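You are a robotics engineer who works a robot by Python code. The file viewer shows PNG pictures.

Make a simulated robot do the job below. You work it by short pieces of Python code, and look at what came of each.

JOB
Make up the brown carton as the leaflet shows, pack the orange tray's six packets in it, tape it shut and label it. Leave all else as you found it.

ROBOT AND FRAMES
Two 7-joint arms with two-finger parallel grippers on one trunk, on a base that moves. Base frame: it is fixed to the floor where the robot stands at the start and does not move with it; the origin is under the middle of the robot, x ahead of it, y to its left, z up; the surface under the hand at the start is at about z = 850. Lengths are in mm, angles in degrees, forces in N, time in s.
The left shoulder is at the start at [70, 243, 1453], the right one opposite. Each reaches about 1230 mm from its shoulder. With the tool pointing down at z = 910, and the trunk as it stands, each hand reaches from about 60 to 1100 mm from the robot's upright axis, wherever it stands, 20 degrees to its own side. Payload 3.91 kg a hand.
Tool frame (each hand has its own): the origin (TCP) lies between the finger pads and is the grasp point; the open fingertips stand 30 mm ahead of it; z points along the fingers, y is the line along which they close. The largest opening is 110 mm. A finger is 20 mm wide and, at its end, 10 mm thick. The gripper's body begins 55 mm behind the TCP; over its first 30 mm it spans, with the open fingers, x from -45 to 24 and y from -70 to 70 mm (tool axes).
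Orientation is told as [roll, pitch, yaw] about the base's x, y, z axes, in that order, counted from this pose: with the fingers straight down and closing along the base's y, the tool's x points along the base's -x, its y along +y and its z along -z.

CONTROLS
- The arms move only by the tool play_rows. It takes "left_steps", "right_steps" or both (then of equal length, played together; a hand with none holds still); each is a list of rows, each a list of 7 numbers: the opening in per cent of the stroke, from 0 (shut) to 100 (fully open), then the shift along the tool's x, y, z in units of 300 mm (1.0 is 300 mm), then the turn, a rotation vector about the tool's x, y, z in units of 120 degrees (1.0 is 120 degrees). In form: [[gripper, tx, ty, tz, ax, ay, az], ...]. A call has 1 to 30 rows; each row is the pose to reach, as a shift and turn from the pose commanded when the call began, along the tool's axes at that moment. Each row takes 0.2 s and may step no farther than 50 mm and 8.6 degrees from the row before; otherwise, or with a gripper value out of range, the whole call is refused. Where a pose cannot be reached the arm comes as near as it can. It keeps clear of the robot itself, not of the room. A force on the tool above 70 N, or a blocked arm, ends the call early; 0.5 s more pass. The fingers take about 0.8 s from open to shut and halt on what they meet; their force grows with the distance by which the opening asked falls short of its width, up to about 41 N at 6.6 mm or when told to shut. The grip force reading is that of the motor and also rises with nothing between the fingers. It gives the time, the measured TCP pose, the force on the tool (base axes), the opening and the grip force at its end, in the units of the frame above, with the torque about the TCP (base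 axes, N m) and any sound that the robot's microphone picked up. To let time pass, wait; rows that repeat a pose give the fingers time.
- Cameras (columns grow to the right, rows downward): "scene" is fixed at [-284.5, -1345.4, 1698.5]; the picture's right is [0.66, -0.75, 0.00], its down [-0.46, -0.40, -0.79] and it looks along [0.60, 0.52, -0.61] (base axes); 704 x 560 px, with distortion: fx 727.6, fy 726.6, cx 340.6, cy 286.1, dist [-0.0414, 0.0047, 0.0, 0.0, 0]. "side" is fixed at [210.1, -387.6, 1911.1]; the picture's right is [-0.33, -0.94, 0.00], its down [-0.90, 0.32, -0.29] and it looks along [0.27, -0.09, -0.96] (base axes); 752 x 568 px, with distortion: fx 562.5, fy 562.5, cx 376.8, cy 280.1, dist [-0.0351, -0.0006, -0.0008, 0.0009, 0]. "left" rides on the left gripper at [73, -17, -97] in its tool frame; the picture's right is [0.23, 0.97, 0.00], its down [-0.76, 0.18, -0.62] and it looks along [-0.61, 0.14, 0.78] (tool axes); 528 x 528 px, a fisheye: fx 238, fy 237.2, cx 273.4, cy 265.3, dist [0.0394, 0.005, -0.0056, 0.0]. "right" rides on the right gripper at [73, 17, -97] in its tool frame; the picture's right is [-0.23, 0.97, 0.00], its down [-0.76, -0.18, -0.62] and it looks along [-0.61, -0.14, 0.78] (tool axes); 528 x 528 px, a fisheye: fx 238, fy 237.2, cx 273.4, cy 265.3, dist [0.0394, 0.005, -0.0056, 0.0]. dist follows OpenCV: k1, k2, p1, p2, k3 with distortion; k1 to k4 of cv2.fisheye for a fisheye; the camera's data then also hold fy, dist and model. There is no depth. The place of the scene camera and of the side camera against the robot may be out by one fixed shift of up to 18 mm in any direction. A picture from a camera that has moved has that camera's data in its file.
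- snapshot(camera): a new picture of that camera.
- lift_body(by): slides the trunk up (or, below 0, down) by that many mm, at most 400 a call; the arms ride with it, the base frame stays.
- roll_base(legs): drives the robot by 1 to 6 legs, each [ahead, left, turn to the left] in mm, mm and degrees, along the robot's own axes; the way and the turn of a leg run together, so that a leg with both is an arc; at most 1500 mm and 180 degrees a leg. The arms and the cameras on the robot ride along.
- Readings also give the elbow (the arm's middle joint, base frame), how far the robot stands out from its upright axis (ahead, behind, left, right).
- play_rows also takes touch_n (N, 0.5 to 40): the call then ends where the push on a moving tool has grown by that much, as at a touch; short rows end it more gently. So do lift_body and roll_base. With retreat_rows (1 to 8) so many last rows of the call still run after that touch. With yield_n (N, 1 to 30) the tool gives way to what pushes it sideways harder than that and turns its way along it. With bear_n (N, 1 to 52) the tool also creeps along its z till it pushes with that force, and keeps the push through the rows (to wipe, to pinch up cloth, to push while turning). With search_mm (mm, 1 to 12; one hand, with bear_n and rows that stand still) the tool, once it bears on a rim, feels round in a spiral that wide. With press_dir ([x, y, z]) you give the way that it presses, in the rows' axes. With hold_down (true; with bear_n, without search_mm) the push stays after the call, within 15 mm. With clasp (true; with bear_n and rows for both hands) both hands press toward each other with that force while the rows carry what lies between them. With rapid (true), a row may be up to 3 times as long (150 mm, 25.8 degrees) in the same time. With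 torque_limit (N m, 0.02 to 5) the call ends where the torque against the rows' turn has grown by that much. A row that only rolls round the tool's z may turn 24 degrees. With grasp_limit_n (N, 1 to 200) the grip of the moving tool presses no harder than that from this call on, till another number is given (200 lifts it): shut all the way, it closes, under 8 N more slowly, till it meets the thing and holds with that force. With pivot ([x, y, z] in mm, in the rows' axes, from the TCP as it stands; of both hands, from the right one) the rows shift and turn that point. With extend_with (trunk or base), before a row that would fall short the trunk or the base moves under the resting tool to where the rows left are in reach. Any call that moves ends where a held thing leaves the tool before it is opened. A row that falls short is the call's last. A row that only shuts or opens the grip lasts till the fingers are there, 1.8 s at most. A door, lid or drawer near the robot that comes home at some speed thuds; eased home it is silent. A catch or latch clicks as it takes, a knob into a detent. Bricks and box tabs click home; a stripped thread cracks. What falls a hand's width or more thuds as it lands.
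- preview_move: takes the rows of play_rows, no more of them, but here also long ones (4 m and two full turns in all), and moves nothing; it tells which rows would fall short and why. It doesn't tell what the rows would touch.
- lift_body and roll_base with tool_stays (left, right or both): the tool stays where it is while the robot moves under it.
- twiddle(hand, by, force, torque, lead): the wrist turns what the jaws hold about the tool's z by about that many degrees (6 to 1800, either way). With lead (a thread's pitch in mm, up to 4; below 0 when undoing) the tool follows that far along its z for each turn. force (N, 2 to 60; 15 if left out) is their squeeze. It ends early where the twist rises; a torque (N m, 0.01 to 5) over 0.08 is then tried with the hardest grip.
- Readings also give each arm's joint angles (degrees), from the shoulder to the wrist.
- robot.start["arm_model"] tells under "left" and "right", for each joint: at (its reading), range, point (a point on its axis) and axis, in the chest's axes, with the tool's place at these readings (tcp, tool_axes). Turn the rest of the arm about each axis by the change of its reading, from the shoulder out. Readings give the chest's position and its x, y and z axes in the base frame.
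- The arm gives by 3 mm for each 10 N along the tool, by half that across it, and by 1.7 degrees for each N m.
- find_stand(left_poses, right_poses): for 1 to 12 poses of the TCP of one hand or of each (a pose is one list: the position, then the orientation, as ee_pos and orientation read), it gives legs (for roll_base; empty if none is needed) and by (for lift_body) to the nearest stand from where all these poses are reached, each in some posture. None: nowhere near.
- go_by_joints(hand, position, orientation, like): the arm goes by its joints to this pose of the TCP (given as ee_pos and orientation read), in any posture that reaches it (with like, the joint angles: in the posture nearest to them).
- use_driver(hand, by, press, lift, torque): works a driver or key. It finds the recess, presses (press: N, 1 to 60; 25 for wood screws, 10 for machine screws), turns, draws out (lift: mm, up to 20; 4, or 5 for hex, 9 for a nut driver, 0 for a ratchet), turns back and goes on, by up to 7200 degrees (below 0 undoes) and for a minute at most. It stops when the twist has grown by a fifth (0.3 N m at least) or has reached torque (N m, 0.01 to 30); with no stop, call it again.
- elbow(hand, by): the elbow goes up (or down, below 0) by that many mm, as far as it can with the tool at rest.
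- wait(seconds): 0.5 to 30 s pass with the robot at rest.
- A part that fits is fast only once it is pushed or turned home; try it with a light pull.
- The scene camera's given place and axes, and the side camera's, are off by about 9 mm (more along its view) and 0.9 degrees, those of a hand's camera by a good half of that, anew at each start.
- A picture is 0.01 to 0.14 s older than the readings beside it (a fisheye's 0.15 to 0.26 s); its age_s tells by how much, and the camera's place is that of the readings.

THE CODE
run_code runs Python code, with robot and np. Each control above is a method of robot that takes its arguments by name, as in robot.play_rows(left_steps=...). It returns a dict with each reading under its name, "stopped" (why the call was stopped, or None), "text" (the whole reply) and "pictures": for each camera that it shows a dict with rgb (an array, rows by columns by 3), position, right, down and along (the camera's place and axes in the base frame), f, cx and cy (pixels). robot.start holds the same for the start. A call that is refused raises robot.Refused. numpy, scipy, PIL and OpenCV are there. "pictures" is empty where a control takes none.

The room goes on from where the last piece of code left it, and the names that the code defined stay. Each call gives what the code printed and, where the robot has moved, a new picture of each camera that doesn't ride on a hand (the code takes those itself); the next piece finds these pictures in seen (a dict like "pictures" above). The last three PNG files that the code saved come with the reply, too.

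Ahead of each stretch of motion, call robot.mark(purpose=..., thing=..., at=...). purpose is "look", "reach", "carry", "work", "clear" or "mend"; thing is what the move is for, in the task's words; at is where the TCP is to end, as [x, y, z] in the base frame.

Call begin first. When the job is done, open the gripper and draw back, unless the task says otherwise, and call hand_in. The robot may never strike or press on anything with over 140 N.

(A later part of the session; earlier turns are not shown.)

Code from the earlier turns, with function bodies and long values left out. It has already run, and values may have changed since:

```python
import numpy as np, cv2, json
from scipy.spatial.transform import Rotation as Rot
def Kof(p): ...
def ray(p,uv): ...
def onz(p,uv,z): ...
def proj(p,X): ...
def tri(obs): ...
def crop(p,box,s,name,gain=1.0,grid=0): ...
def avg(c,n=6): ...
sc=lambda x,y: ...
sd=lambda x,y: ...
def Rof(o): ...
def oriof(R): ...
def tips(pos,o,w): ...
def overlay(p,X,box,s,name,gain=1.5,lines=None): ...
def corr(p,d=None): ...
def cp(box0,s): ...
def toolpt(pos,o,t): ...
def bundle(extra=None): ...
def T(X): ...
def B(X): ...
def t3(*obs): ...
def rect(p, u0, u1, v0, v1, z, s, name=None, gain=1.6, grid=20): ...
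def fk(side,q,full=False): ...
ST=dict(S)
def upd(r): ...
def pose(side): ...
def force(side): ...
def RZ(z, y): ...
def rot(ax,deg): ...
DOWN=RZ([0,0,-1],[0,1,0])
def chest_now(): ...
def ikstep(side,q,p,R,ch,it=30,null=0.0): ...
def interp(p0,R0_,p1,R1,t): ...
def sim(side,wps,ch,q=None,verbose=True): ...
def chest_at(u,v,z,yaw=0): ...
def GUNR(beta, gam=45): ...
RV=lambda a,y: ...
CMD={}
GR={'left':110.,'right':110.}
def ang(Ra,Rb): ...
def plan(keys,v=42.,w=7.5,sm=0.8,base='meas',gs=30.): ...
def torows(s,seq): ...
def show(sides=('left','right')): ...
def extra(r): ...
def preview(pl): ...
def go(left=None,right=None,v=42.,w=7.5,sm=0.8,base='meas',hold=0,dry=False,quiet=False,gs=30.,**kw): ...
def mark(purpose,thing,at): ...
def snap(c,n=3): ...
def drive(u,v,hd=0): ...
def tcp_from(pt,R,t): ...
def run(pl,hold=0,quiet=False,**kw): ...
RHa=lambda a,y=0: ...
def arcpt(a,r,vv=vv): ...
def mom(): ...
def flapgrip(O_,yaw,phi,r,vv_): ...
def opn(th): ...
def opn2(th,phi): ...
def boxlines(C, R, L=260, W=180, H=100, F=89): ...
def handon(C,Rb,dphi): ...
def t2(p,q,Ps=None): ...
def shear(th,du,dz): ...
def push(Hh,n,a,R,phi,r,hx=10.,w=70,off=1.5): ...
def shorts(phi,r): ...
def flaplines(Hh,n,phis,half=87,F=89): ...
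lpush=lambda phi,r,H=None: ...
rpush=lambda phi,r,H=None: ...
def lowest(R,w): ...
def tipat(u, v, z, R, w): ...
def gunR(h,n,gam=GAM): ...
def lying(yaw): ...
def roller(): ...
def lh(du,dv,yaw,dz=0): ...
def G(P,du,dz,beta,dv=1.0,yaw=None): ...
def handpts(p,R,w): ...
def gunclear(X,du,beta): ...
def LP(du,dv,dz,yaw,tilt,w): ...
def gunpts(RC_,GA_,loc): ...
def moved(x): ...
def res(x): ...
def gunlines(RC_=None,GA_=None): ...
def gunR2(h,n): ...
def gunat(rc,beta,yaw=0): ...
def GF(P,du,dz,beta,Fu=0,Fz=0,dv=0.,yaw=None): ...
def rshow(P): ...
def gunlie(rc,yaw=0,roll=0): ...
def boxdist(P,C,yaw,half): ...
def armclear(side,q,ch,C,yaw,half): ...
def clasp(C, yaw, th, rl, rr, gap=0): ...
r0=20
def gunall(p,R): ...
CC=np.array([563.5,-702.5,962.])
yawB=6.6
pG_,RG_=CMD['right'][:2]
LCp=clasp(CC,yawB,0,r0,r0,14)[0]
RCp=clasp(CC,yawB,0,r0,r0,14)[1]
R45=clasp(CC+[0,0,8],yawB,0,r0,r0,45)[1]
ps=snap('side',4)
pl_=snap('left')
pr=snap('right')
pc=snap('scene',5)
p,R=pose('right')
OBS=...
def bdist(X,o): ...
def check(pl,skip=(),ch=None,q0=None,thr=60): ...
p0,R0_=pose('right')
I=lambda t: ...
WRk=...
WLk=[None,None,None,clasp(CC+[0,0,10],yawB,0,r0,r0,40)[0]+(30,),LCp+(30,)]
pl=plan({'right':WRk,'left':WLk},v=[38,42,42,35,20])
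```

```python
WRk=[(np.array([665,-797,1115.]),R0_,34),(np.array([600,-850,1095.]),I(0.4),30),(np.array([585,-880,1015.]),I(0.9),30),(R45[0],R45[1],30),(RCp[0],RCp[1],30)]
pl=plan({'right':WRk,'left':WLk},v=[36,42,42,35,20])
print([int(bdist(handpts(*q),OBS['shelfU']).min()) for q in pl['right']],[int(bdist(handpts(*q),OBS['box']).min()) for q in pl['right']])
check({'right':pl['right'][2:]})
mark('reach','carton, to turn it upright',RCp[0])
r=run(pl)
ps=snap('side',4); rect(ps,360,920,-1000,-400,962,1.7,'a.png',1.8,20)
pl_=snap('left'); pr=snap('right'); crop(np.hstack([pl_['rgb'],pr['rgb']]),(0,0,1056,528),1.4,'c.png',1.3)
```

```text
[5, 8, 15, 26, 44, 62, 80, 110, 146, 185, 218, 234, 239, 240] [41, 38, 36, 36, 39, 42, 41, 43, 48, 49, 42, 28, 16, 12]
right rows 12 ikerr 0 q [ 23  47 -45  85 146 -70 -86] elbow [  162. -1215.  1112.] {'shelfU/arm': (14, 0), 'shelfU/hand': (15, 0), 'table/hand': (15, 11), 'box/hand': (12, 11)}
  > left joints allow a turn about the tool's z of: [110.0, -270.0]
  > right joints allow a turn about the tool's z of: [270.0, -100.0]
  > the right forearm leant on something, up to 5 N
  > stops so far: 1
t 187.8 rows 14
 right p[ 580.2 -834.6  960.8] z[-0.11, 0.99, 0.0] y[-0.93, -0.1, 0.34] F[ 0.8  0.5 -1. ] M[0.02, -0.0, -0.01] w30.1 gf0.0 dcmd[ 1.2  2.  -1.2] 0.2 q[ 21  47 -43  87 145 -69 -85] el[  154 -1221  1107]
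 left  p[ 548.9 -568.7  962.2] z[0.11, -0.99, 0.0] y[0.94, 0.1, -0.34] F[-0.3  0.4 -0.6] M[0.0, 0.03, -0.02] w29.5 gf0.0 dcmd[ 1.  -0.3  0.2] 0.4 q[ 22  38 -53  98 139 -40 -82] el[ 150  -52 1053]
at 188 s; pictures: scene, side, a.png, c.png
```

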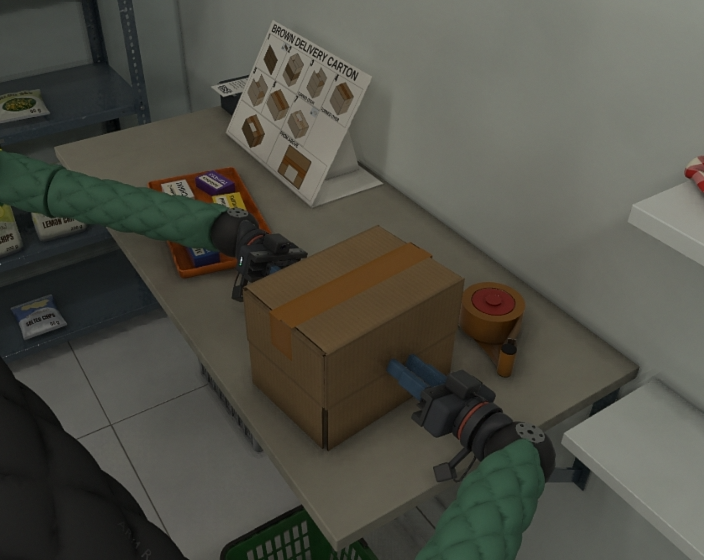

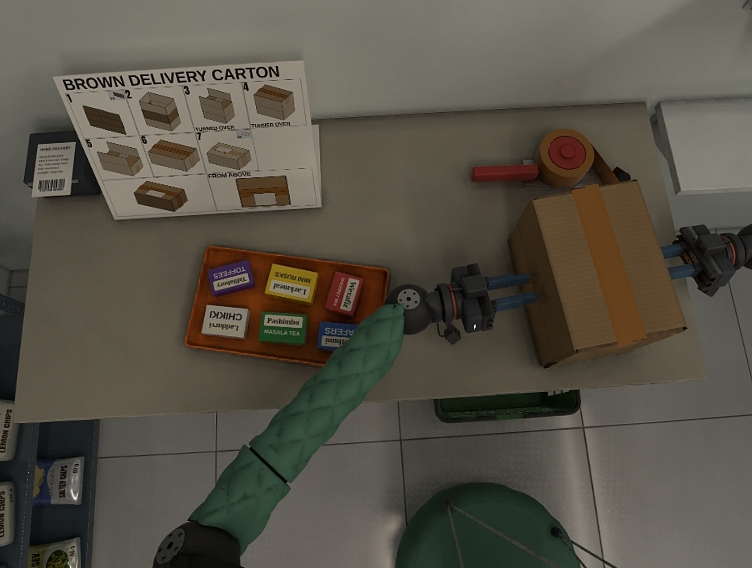

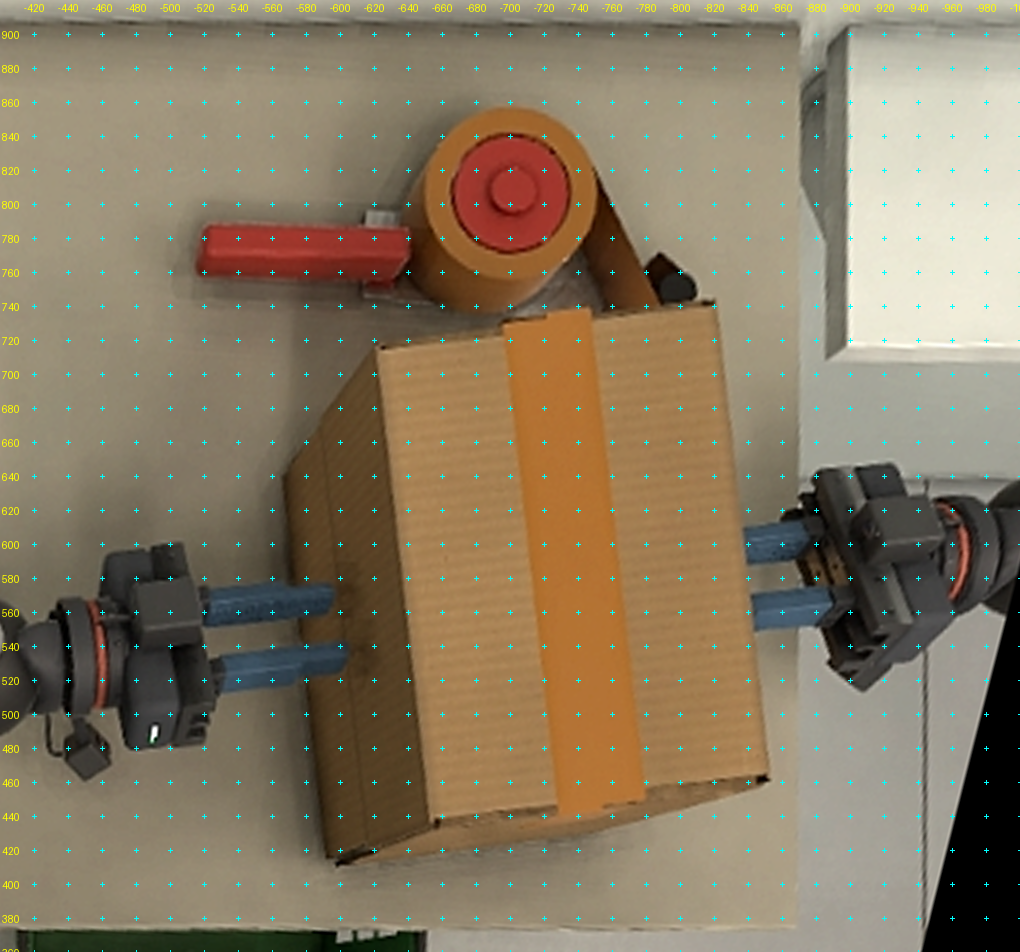

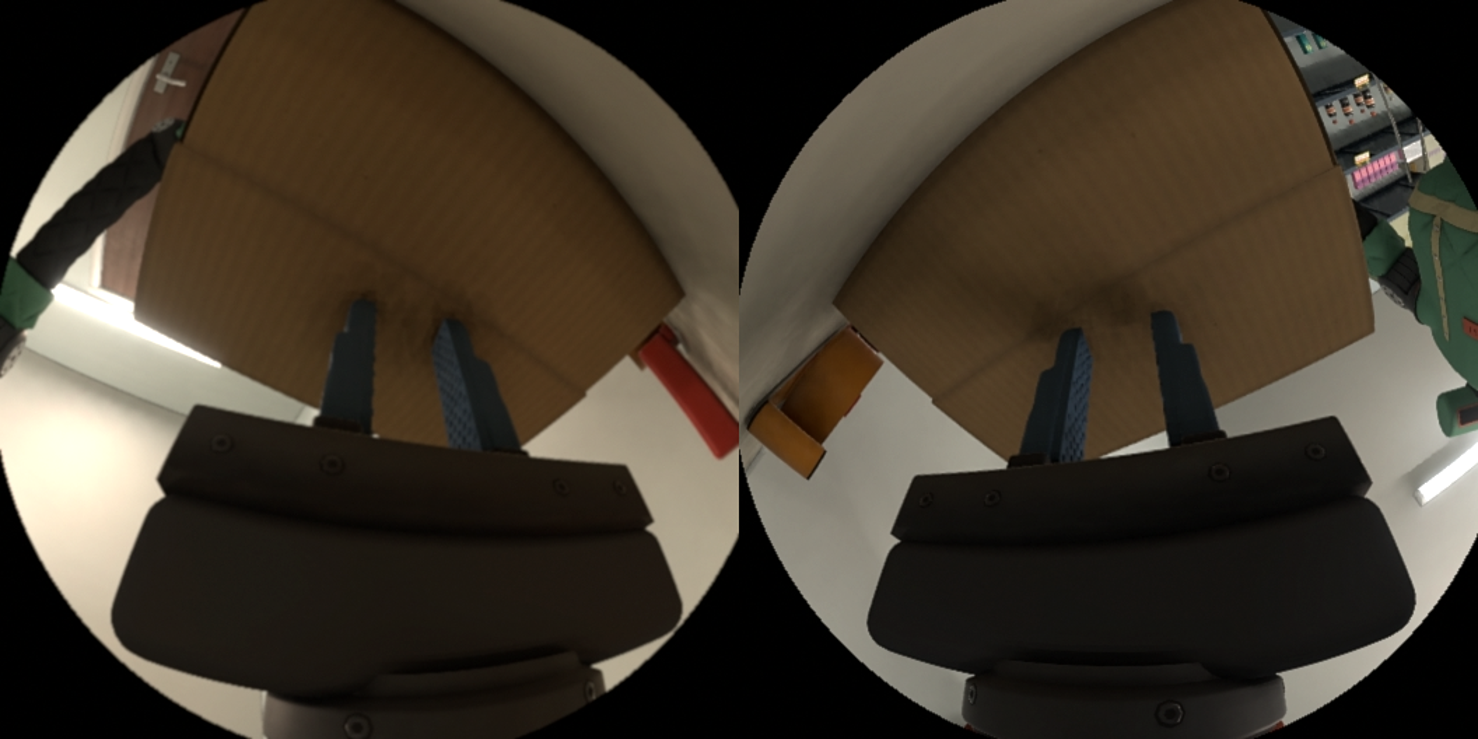

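```python
CE=np.array([575.,-700.,930.])
def flipstate(t):   # t 0..1 -> centre, yaw, roll
    s=lambda x: (lambda y: y*y*(3-2*y))(np.clip(x,0,1))
    def trap(x,a=0.15):
        x=np.clip(x,0,1); k=1/(1-a)
        return k*x*x/(2*a) if x<a else (k*(x-a/2) if x<1-a else 1-k*(1-x)**2/(2*a))
    th=180*trap((t-0.03)/0.90,0.1)
    z=CC[2]+15+(1040-CC[2]-15)*s(t/0.22)-(1040-CE[2]-14)*s((t-0.66)/0.34)
    c=CC+(CE-CC)*s(t/0.8); return np.array([c[0],c[1],z]),yawB*(1-s(t/0.6)),th
N=29; S=[flipstate((i+1)/N) for i in range(N)]
print([int(c[2]-850-131*abs(np.sin(np.radians(th)))-(112 if th<90 else 80)*abs(np.cos(np.radians(th)))) for c,y,th in S]); print(np.diff([0]+[s[2] for s in S]).round(1))
pl={sd:[clasp(c,y,th,r0,r0)[k]+(30,) for c,y,th in S]+[clasp(CE,0,180,r0,r0)[k]+(30,)] for k,sd in enumerate(('left','right'))}
check(pl,skip=('box',)); preview({s_:v_[:20] for s_,v_ in pl.items()})
A=clasp(CC,yawB,0,r0,r0,-0.5)
mark('carry','carton, turned upright',CE)
r=go(left=[A[0]+(30,)],right=[A[1]+(30,)],v=6,sm=0.4)
```

```text
[19, 25, 29, 29, 30, 27, 21, 18, 17, 20, 26, 34, 46, 58, 48, 42, 37, 36, 37, 39, 39, 38, 36, 36, 35, 32, 24, 16, 13]
[0.  1.8 4.8 7.3 7.7 7.7 7.7 7.7 7.7 7.7 7.7 7.7 7.7 7.7 7.7 7.7 7.7 7.7 7.7 7.7 7.7 7.7 7.7 7.7 7.1 4.3 1.4 0.  0. ]
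left rows 30 ikerr 0 q [ 33  36 -66  87 151 -46  89] elbow [ 226.  -64. 1081.] {'table/arm': (26, 29), 'table/hand': (29, 29), 'tray/arm': (4, 29), 'tray/hand': (-5, 29)}
right rows 30 ikerr 0 q [ 23  48 -51  86 152 -61  88] elbow [  161. -1221.  1117.] {'table/arm': (54, 29), 'table/hand': (29, 29)}
arm-arm 181 15
preview 20 rows: every row is in reach
  > left joints allow a turn about the tool's z of: [110.0, -270.0]
  > right joints allow a turn about the tool's z of: [270.0, -100.0]
  > stops so far: 1
t 189.1 rows 4
 left  p[ 548.9 -579.4  961.9] z[0.11, -0.99, -0.0] y[0.93, 0.11, -0.35] F[-0.9  9.9 -0.4] M[-0.04, -0.04, -0.02] w29.5 gf0.0 dcmd[-0.8  3.4 -0.1] 0.4 q[ 23  37 -54  98 138 -39 -80] el[ 157  -58 1050]
 right p[ 577.5 -824.8  962.3] z[-0.12, 0.99, -0.0] y[-0.93, -0.11, 0.34] F[ 2.2 -9.  -0.8] M[-0.01, -0.01, -0.15] w30.3 gf0.3 dcmd[ 0.2 -2.6  0.3] 0.1 q[ 21  47 -43  88 144 -69 -84] el[  156 -1218  1103]
at 189 s; pictures: scene, side
```

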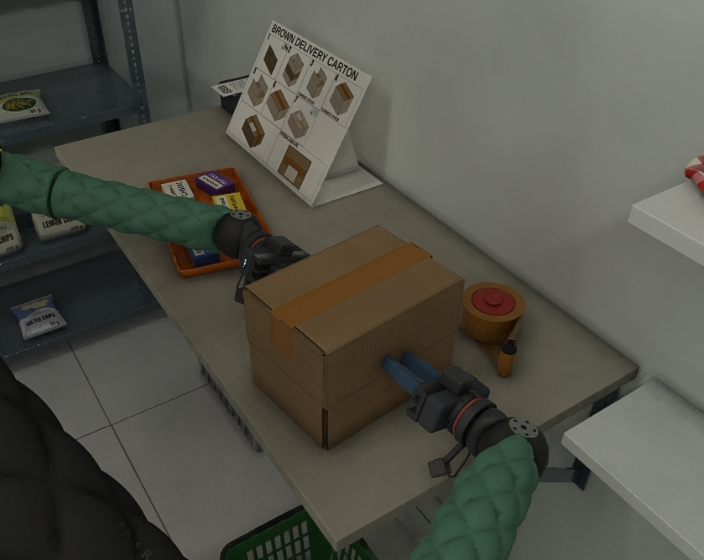

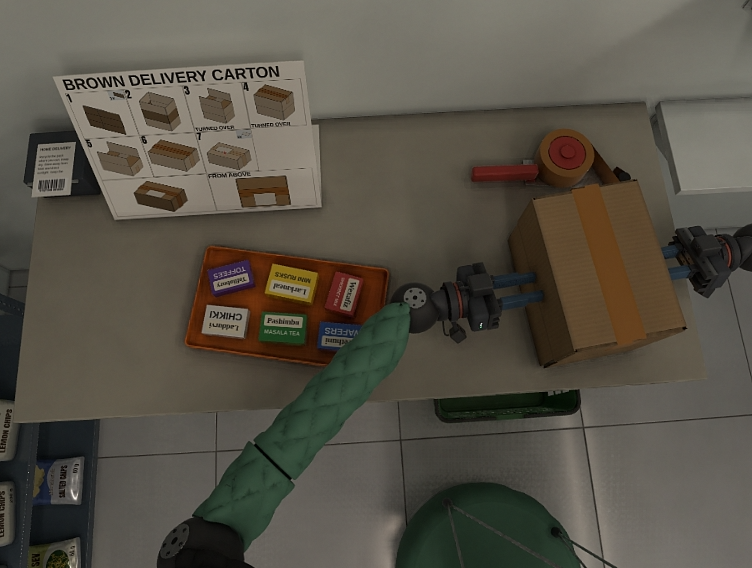

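```python
CE=np.array([575.,-704.,930.]); S=[flipstate((i+1)/N) for i in range(N)]
def clasprows(states,s0):
    c0,y0,th0=s0; A0=clasp(c0,y0,th0,r0,r0); rows={'left':[],'right':[]}
    for c,y,th in states:
        A=clasp(c,y,th,r0,r0)
        for k,sd in enumerate(('left','right')):
            R_=A0[k][1]; rv=np.degrees(Rot.from_matrix(R_.T@A[k][1]).as_rotvec())
            if rows[sd]:
                prev=np.array(rows[sd][-1][4:])*120
                if np.linalg.norm(rv)>90 and rv@prev<0: rv=rv/np.linalg.norm(rv)*(np.linalg.norm(rv)-360)
            rows[sd].append([30/1.1]+(R_.T@(c-c0)/300).tolist()+(rv/120).tolist())
    return rows
def claspmove(states,s0,**kw):
    rows=clasprows(states,s0)
    r=upd(robot.play_rows(left_steps=rows['left'],right_steps=rows['right'],bear_n=9,clasp=True,pivot=[0,0,123.],**kw)); extra(r); print(r['stopped'])
    for s_ in('left','right'): CMD[s_]=pose(s_)
    show(); print('middle',(pose('left')[0]+pose('right')[0])/2); return r
s0=(CC,yawB,0); s1=(CC+[0,0,15],yawB,0)
r=claspmove([(CC+[0,0,4],yawB,0),s1],s0)
pa,pb=pose('left')[0],pose('right')[0]
ok=abs(pa[2]-977)<4 and abs(pb[2]-977)<4 and abs(pa[0]-549)<4 and abs(pb[0]-577.5)<4 and not r['stopped']
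print(ok)
pc=snap('scene'); crop(pc,(200,180,560,500),2.6,'a.png',1.4,20)
```

```text
> left joints allow a turn about the tool's z of: [110.0, -270.0]
  > right joints allow a turn about the tool's z of: [270.0, -100.0]
  > stops so far: 1
None
 left  p[ 550.1 -578.6  976.2] z[0.11, -0.99, -0.0] y[0.93, 0.11, -0.35] F[-0.6  9.3 -0.1] M[-0.07, 0.03, -0.01] w29.5 gf0.0 dcmd[0. 0. 0.] 0.0 q[ 23  38 -54 100 137 -38 -79] el[ 162  -52 1056]
 right p[ 578.2 -825.   977. ] z[-0.12, 0.99, -0.0] y[-0.93, -0.11, 0.34] F[ 0.3 -8.1 -1. ] M[-0.04, -0.02, -0.08] w30.3 gf0.4 dcmd[0. 0. 0.] 0.0 q[ 21  47 -43  90 144 -68 -83] el[  157 -1223  1107]
middle [ 564.2 -701.8  976.6]
True
at 190 s; pictures: scene, side, a.png
```

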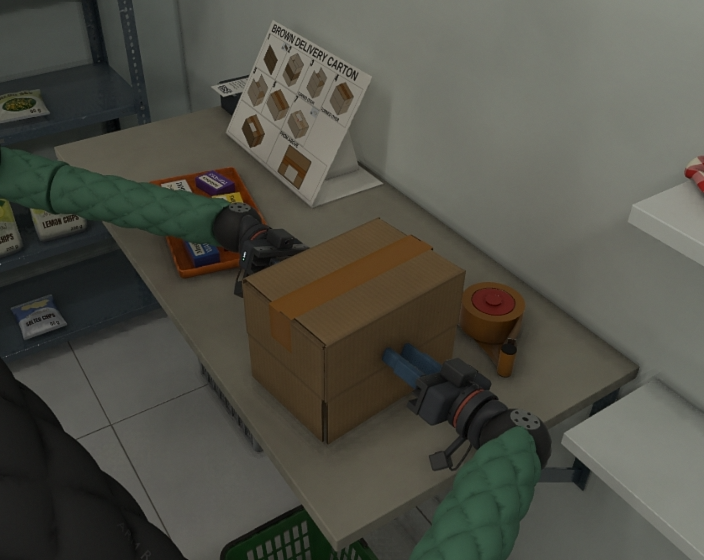

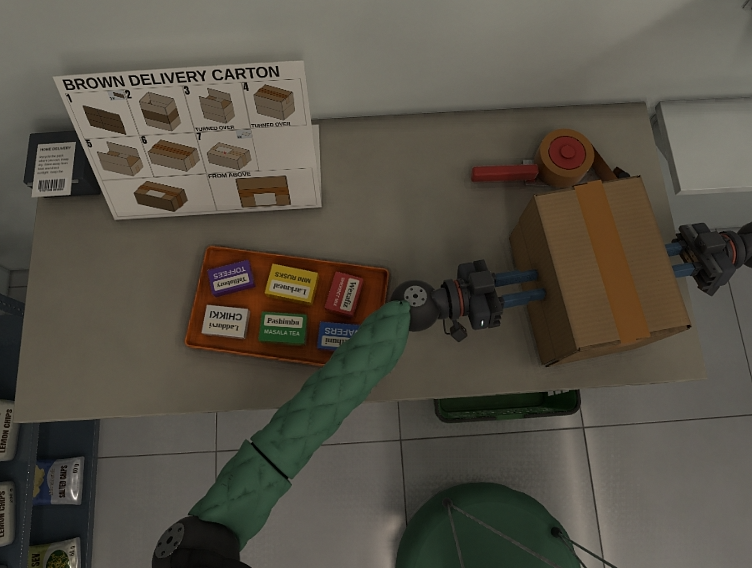

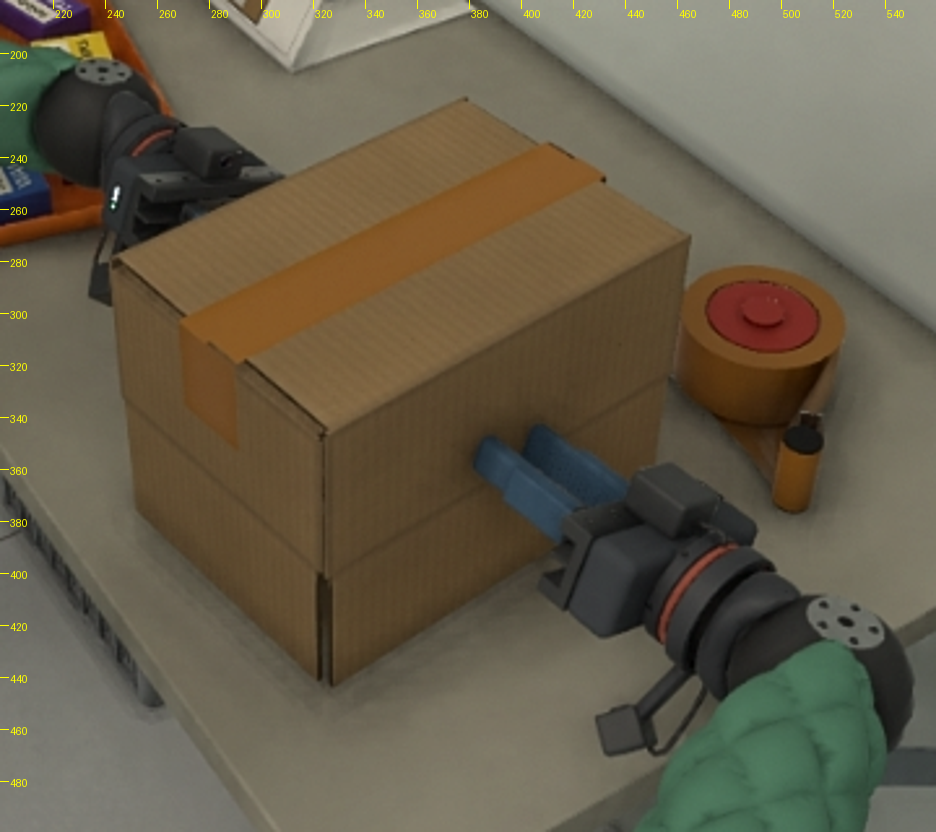

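```python
r=claspmove(S,s1)
pc=snap('scene',4); ps=snap('side',4)
mid=(pose('left')[0]+pose('right')[0])/2
X,E=boxlines(mid+[0,0,-80+51.5],np.eye(3),261,184,103,0.01)
overlay(pc,X,(200,180,560,500),2.8,'a.png',1.4,E); overlay(ps,X,(480,160,720,390),4,'b.png',1.6,E)
```

```text
> left joints allow a turn about the tool's z of: [280.0, -90.0]
  > right joints allow a turn about the tool's z of: [90.0, -280.0]
  > stops so far: 1
None
 left  p[ 571.3 -579.6  945.6] z[0.01, -1.0, -0.01] y[-0.94, -0.01, 0.35] F[ 0.6  8.5 -0.6] M[-0.02, 0.03, -0.02] w29.5 gf0.6 dcmd[0. 0. 0.] 0.0 q[ 42  40 -78  92 165 -40  81] el[ 255  -33 1136]
 right p[ 574.2 -826.   944.7] z[-0.0, 1.0, 0.0] y[0.94, 0.0, -0.34] F[-0.7 -7.6 -0.8] M[0.08, -0.05, 0.12] w30.3 gf0.2 dcmd[0. 0. 0.] 0.0 q[ 33  54 -67  89 165 -57  80] el[  190 -1257  1176]
middle [ 572.7 -702.8  945.1]
at 196 s; pictures: scene, side, a.png, b.png
```

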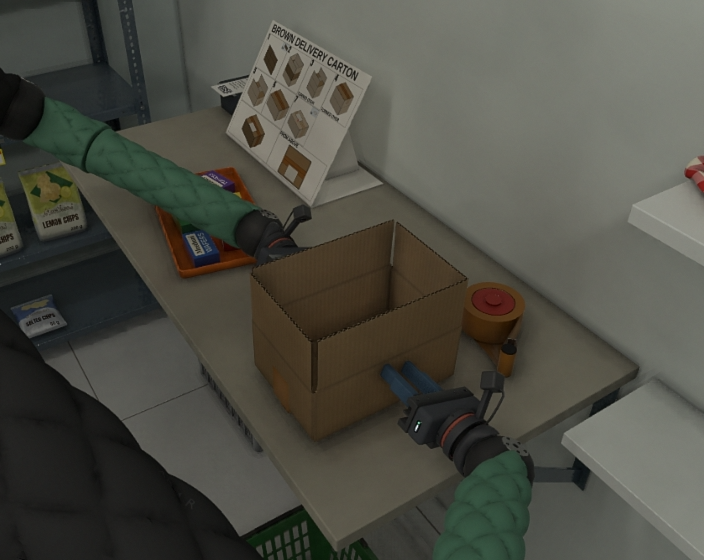

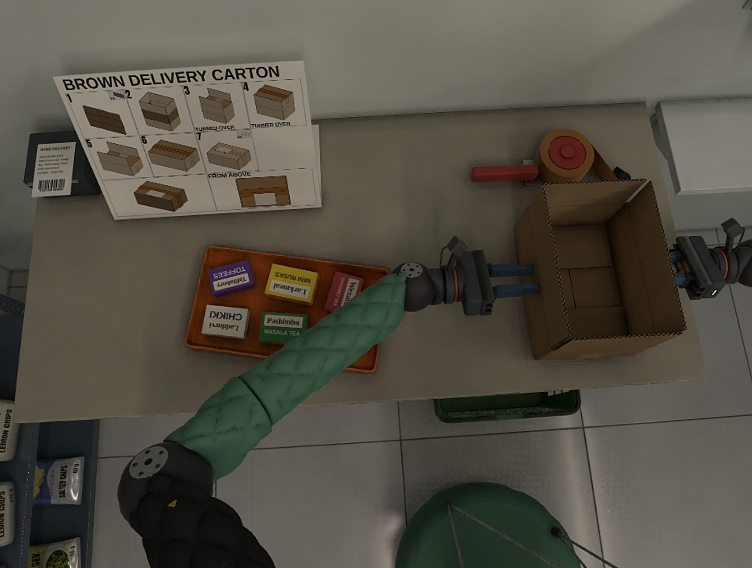

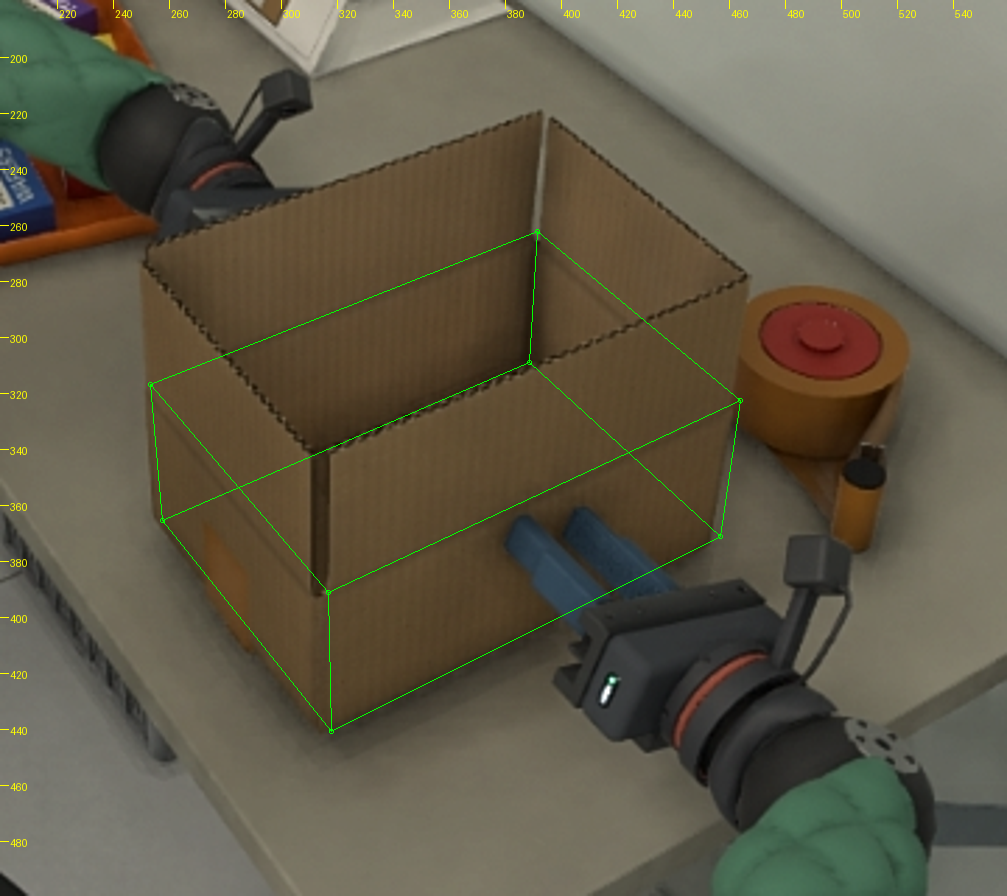

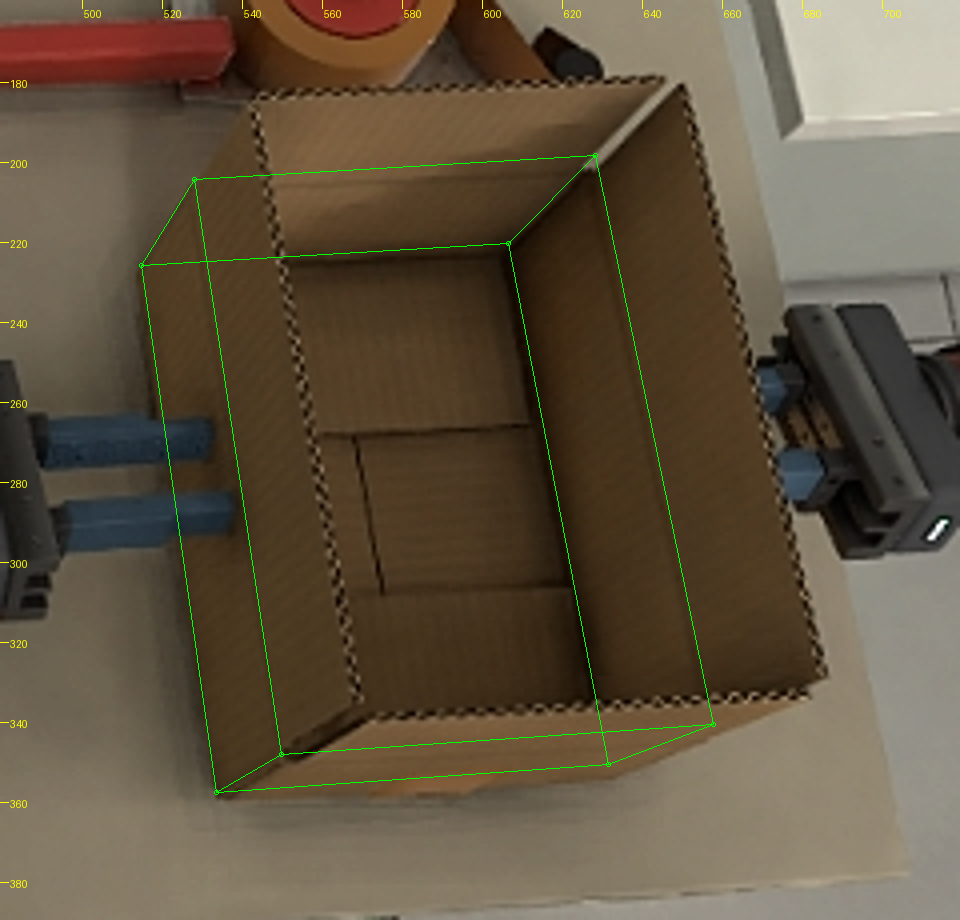

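```python
s0_=dict(robot.start['pictures']['side']); s0_['name']='side'; s0_=corr(s0_)
c0_=dict(robot.start['pictures']['scene']); c0_['name']='scene'; c0_=corr(c0_)
rect(s0_,430,720,-370,50,885,2.8,'a.png',1.7,20)
rect(c0_,430,720,-370,50,885,2.8,'b.png',1.7,20)
crop(pc,(245,310,330,445),8,'c.png',2.0,20)
```

```text
at 196 s; pictures: a.png, b.png, c.png
```

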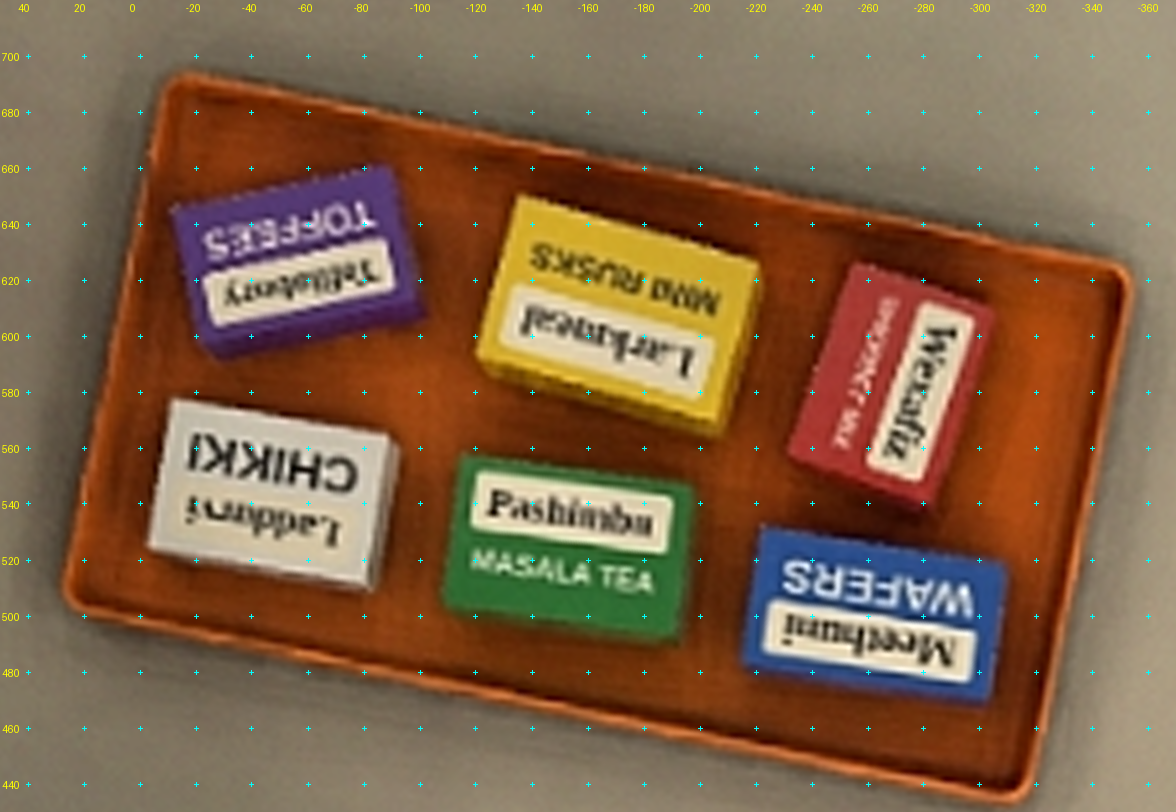

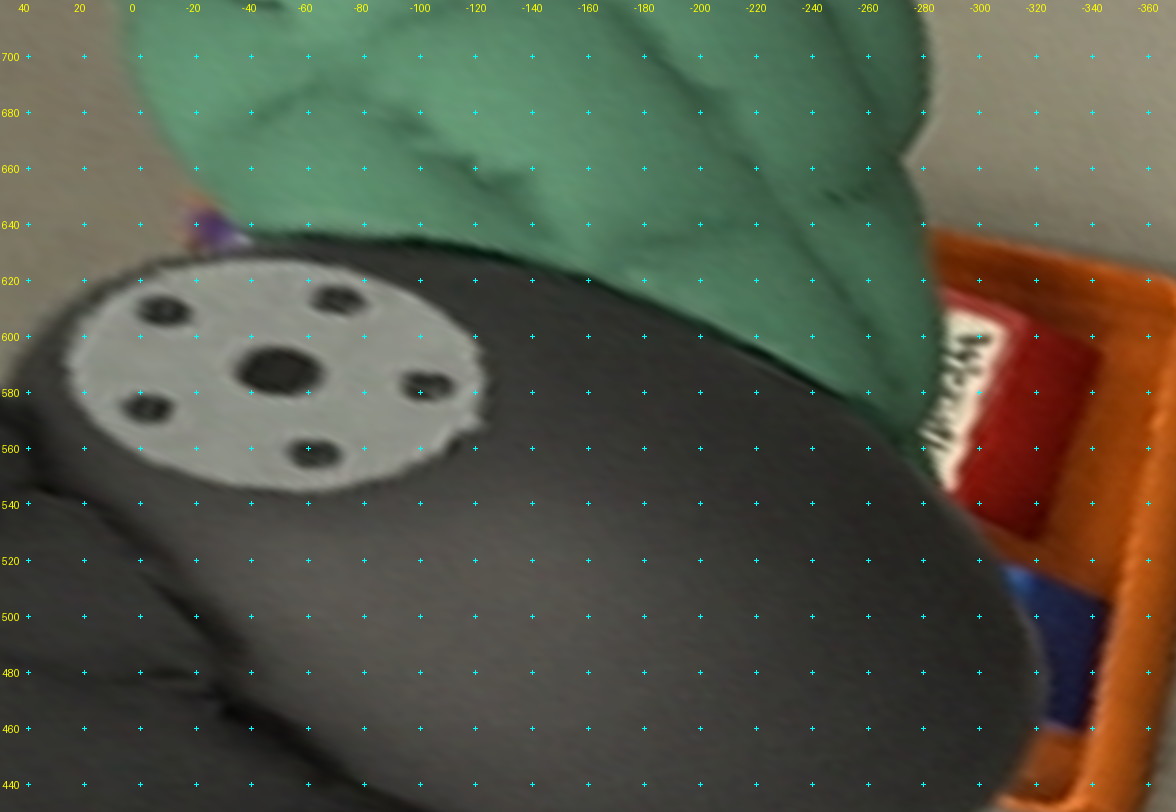

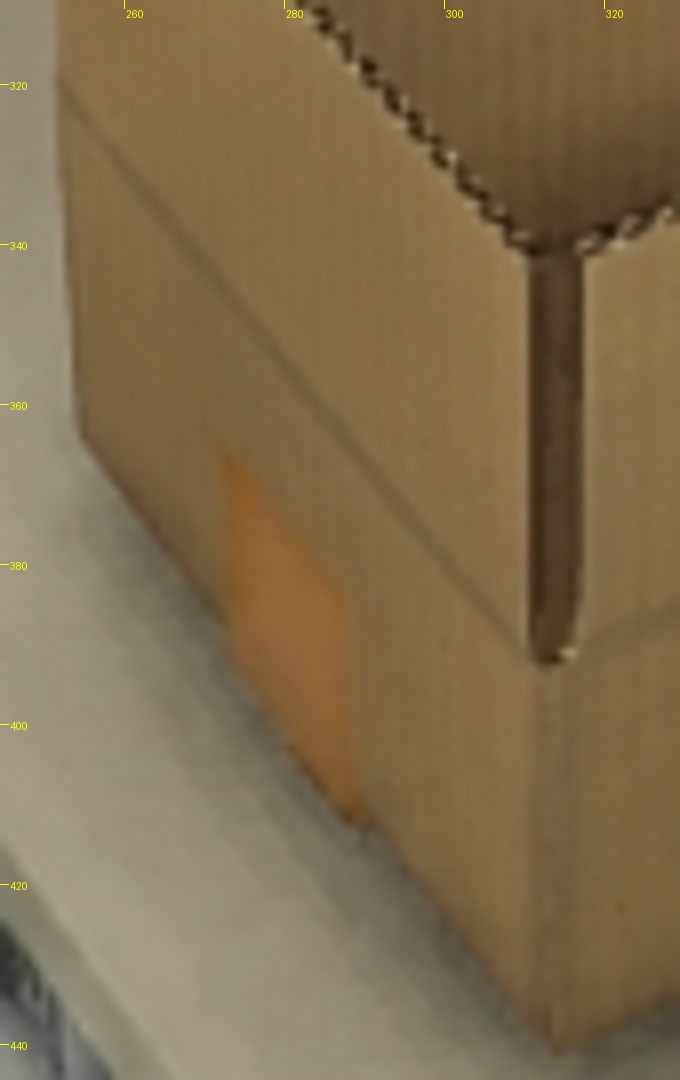

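```python
sE=S[-1]
r=claspmove([(sE[0]-[0,0,d],0,180) for d in(5,10,13.5,15)],sE)
```

```text
> left joints allow a turn about the tool's z of: [280.0, -90.0]
  > right joints allow a turn about the tool's z of: [90.0, -280.0]
  > stops so far: 1
None
 left  p[ 570.7 -579.3  933. ] z[0.0, -1.0, -0.01] y[-0.94, -0.0, 0.34] F[ 0.1  8.7 -0.6] M[-0.07, -0.07, -0.03] w29.4 gf0.1 dcmd[0. 0. 0.] 0.0 q[ 40  39 -78  90 164 -42  80] el[ 255  -43 1128]
 right p[ 573.5 -826.6  931.2] z[-0.0, 1.0, 0.0] y[0.94, 0.0, -0.34] F[-0.7 -9.7  3.9] M[0.1, -0.05, 0.12] w30.2 gf0.6 dcmd[0. 0. 0.] 0.0 q[ 32  53 -67  88 165 -58  79] el[  193 -1253  1167]
middle [ 572.1 -702.9  932.1]
at 197 s; pictures: scene, side
```

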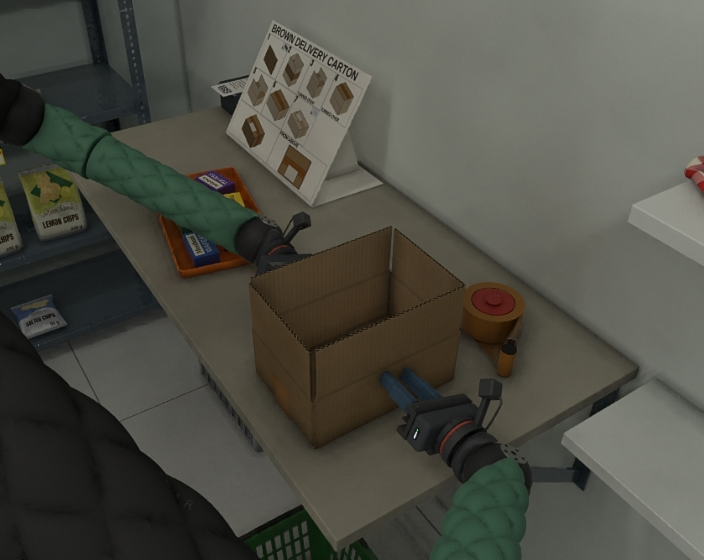

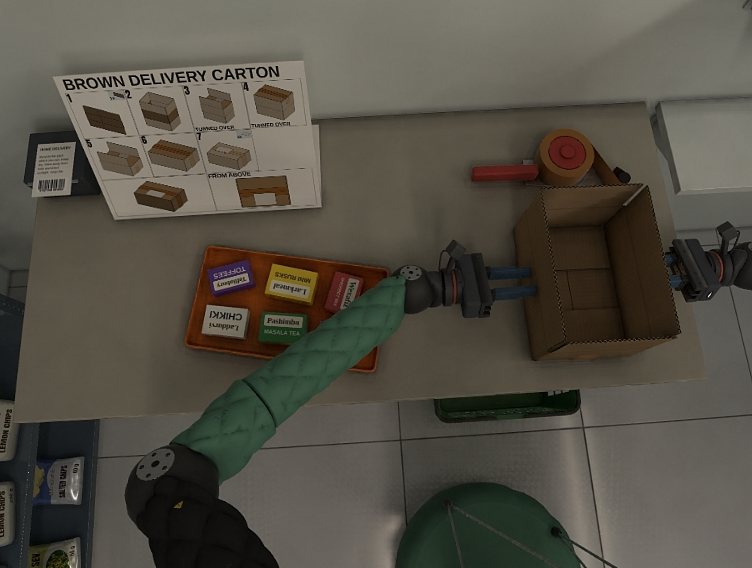

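```python
OBS['box']=(np.array([572.,-703,946.]),0,np.array([131,93,96.]))
pL,RL_=pose('left'); pR,RR_=pose('right')
RB=rot('z',-8.5)@DOWN
I=lambda t: interp(pL,RL_,pL,RB,t)[1]
print(ang(RL_,RB))
WLk=[(pL+[0,16,6],RL_,30),(np.array([565,-520,990.]),I(0.15),40),(np.array([530,-380,1020.]),I(0.6),80),(np.array([502,-262,985.]),RB,106)]
WRk=[(pR+[0,-16,1],RR_,30),(pR+[0,-45,15],RR_,30),None,None]
pl=plan({'left':WLk,'right':WRk},v=[10,40,42,42],w=8)
check(pl); preview(pl)
```

```text
137.55011815093232
left rows 22 ikerr 0 q [ 61  63 -89 117  67 -75  47] elbow [ 205.  113. 1323.] {'table/arm': (30, 0), 'table/hand': (33, 0), 'tray/arm': (8, 1), 'tray/hand': (0, 0), 'box/hand': (2, 0)}
right rows 22 ikerr 0 q [ 17  48 -39  85 146 -68  93] elbow [  127. -1223.  1103.] {'table/hand': (30, 0), 'box/hand': (2, 0)}
arm-arm 190 0
preview 22 rows: every row is in reach
at 197 s; pictures: scene, side
```

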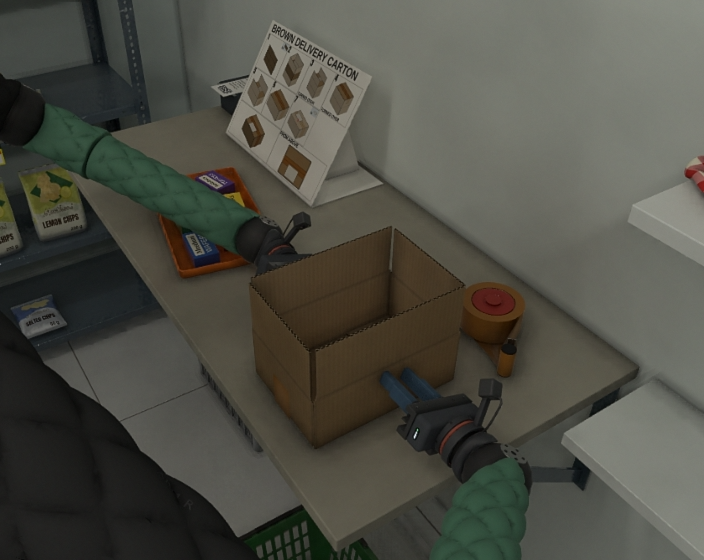

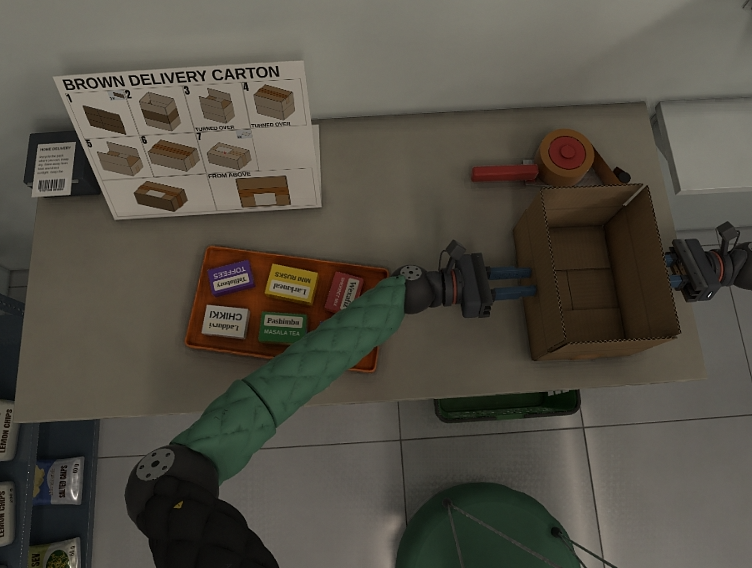

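```python
mark('reach','blue packet',[502,-262,887])
r=run(pl)
pl_=snap('left',4); pc=snap('scene',6); ps=snap('side',4)
rect(pl_,430,720,-370,50,885,2.8,'a.png',1.3,20)
rect(pc,430,720,-370,50,885,2.8,'b.png',1.7,20)
rect(ps,400,760,-860,-540,1042,2.8,'c.png',1.8,20)
```

```text
> left joints allow a turn about the tool's z of: [220.0, -130.0]
  > right joints allow a turn about the tool's z of: [90.0, -280.0]
  > stops so far: 1
t 202.8 rows 22
 left  p[ 503.3 -266.4  981.9] z[-0.0, -0.0, -1.0] y[0.15, 0.99, -0.01] F[-0.1  0.1 -0.2] M[-0.02, 0.04, 0.02] w105.8 gf0.1 dcmd[ 1.3 -4.4 -3.1] 0.3 q[ 58  63 -86 118  66 -75  47] el[ 197  112 1315]
 right p[ 572.6 -866.8  944.7] z[0.0, 1.0, -0.0] y[0.94, -0.0, -0.34] F[0.2 0.7 0.2] M[-0.0, 0.01, -0.02] w30.3 gf0.1 dcmd[-0.9  4.8 -1.5] 0.5 q[ 22  52 -50  88 154 -63  88] el[  147 -1253  1140]
at 203 s; pictures: scene, side, a.png, b.png, c.png
```

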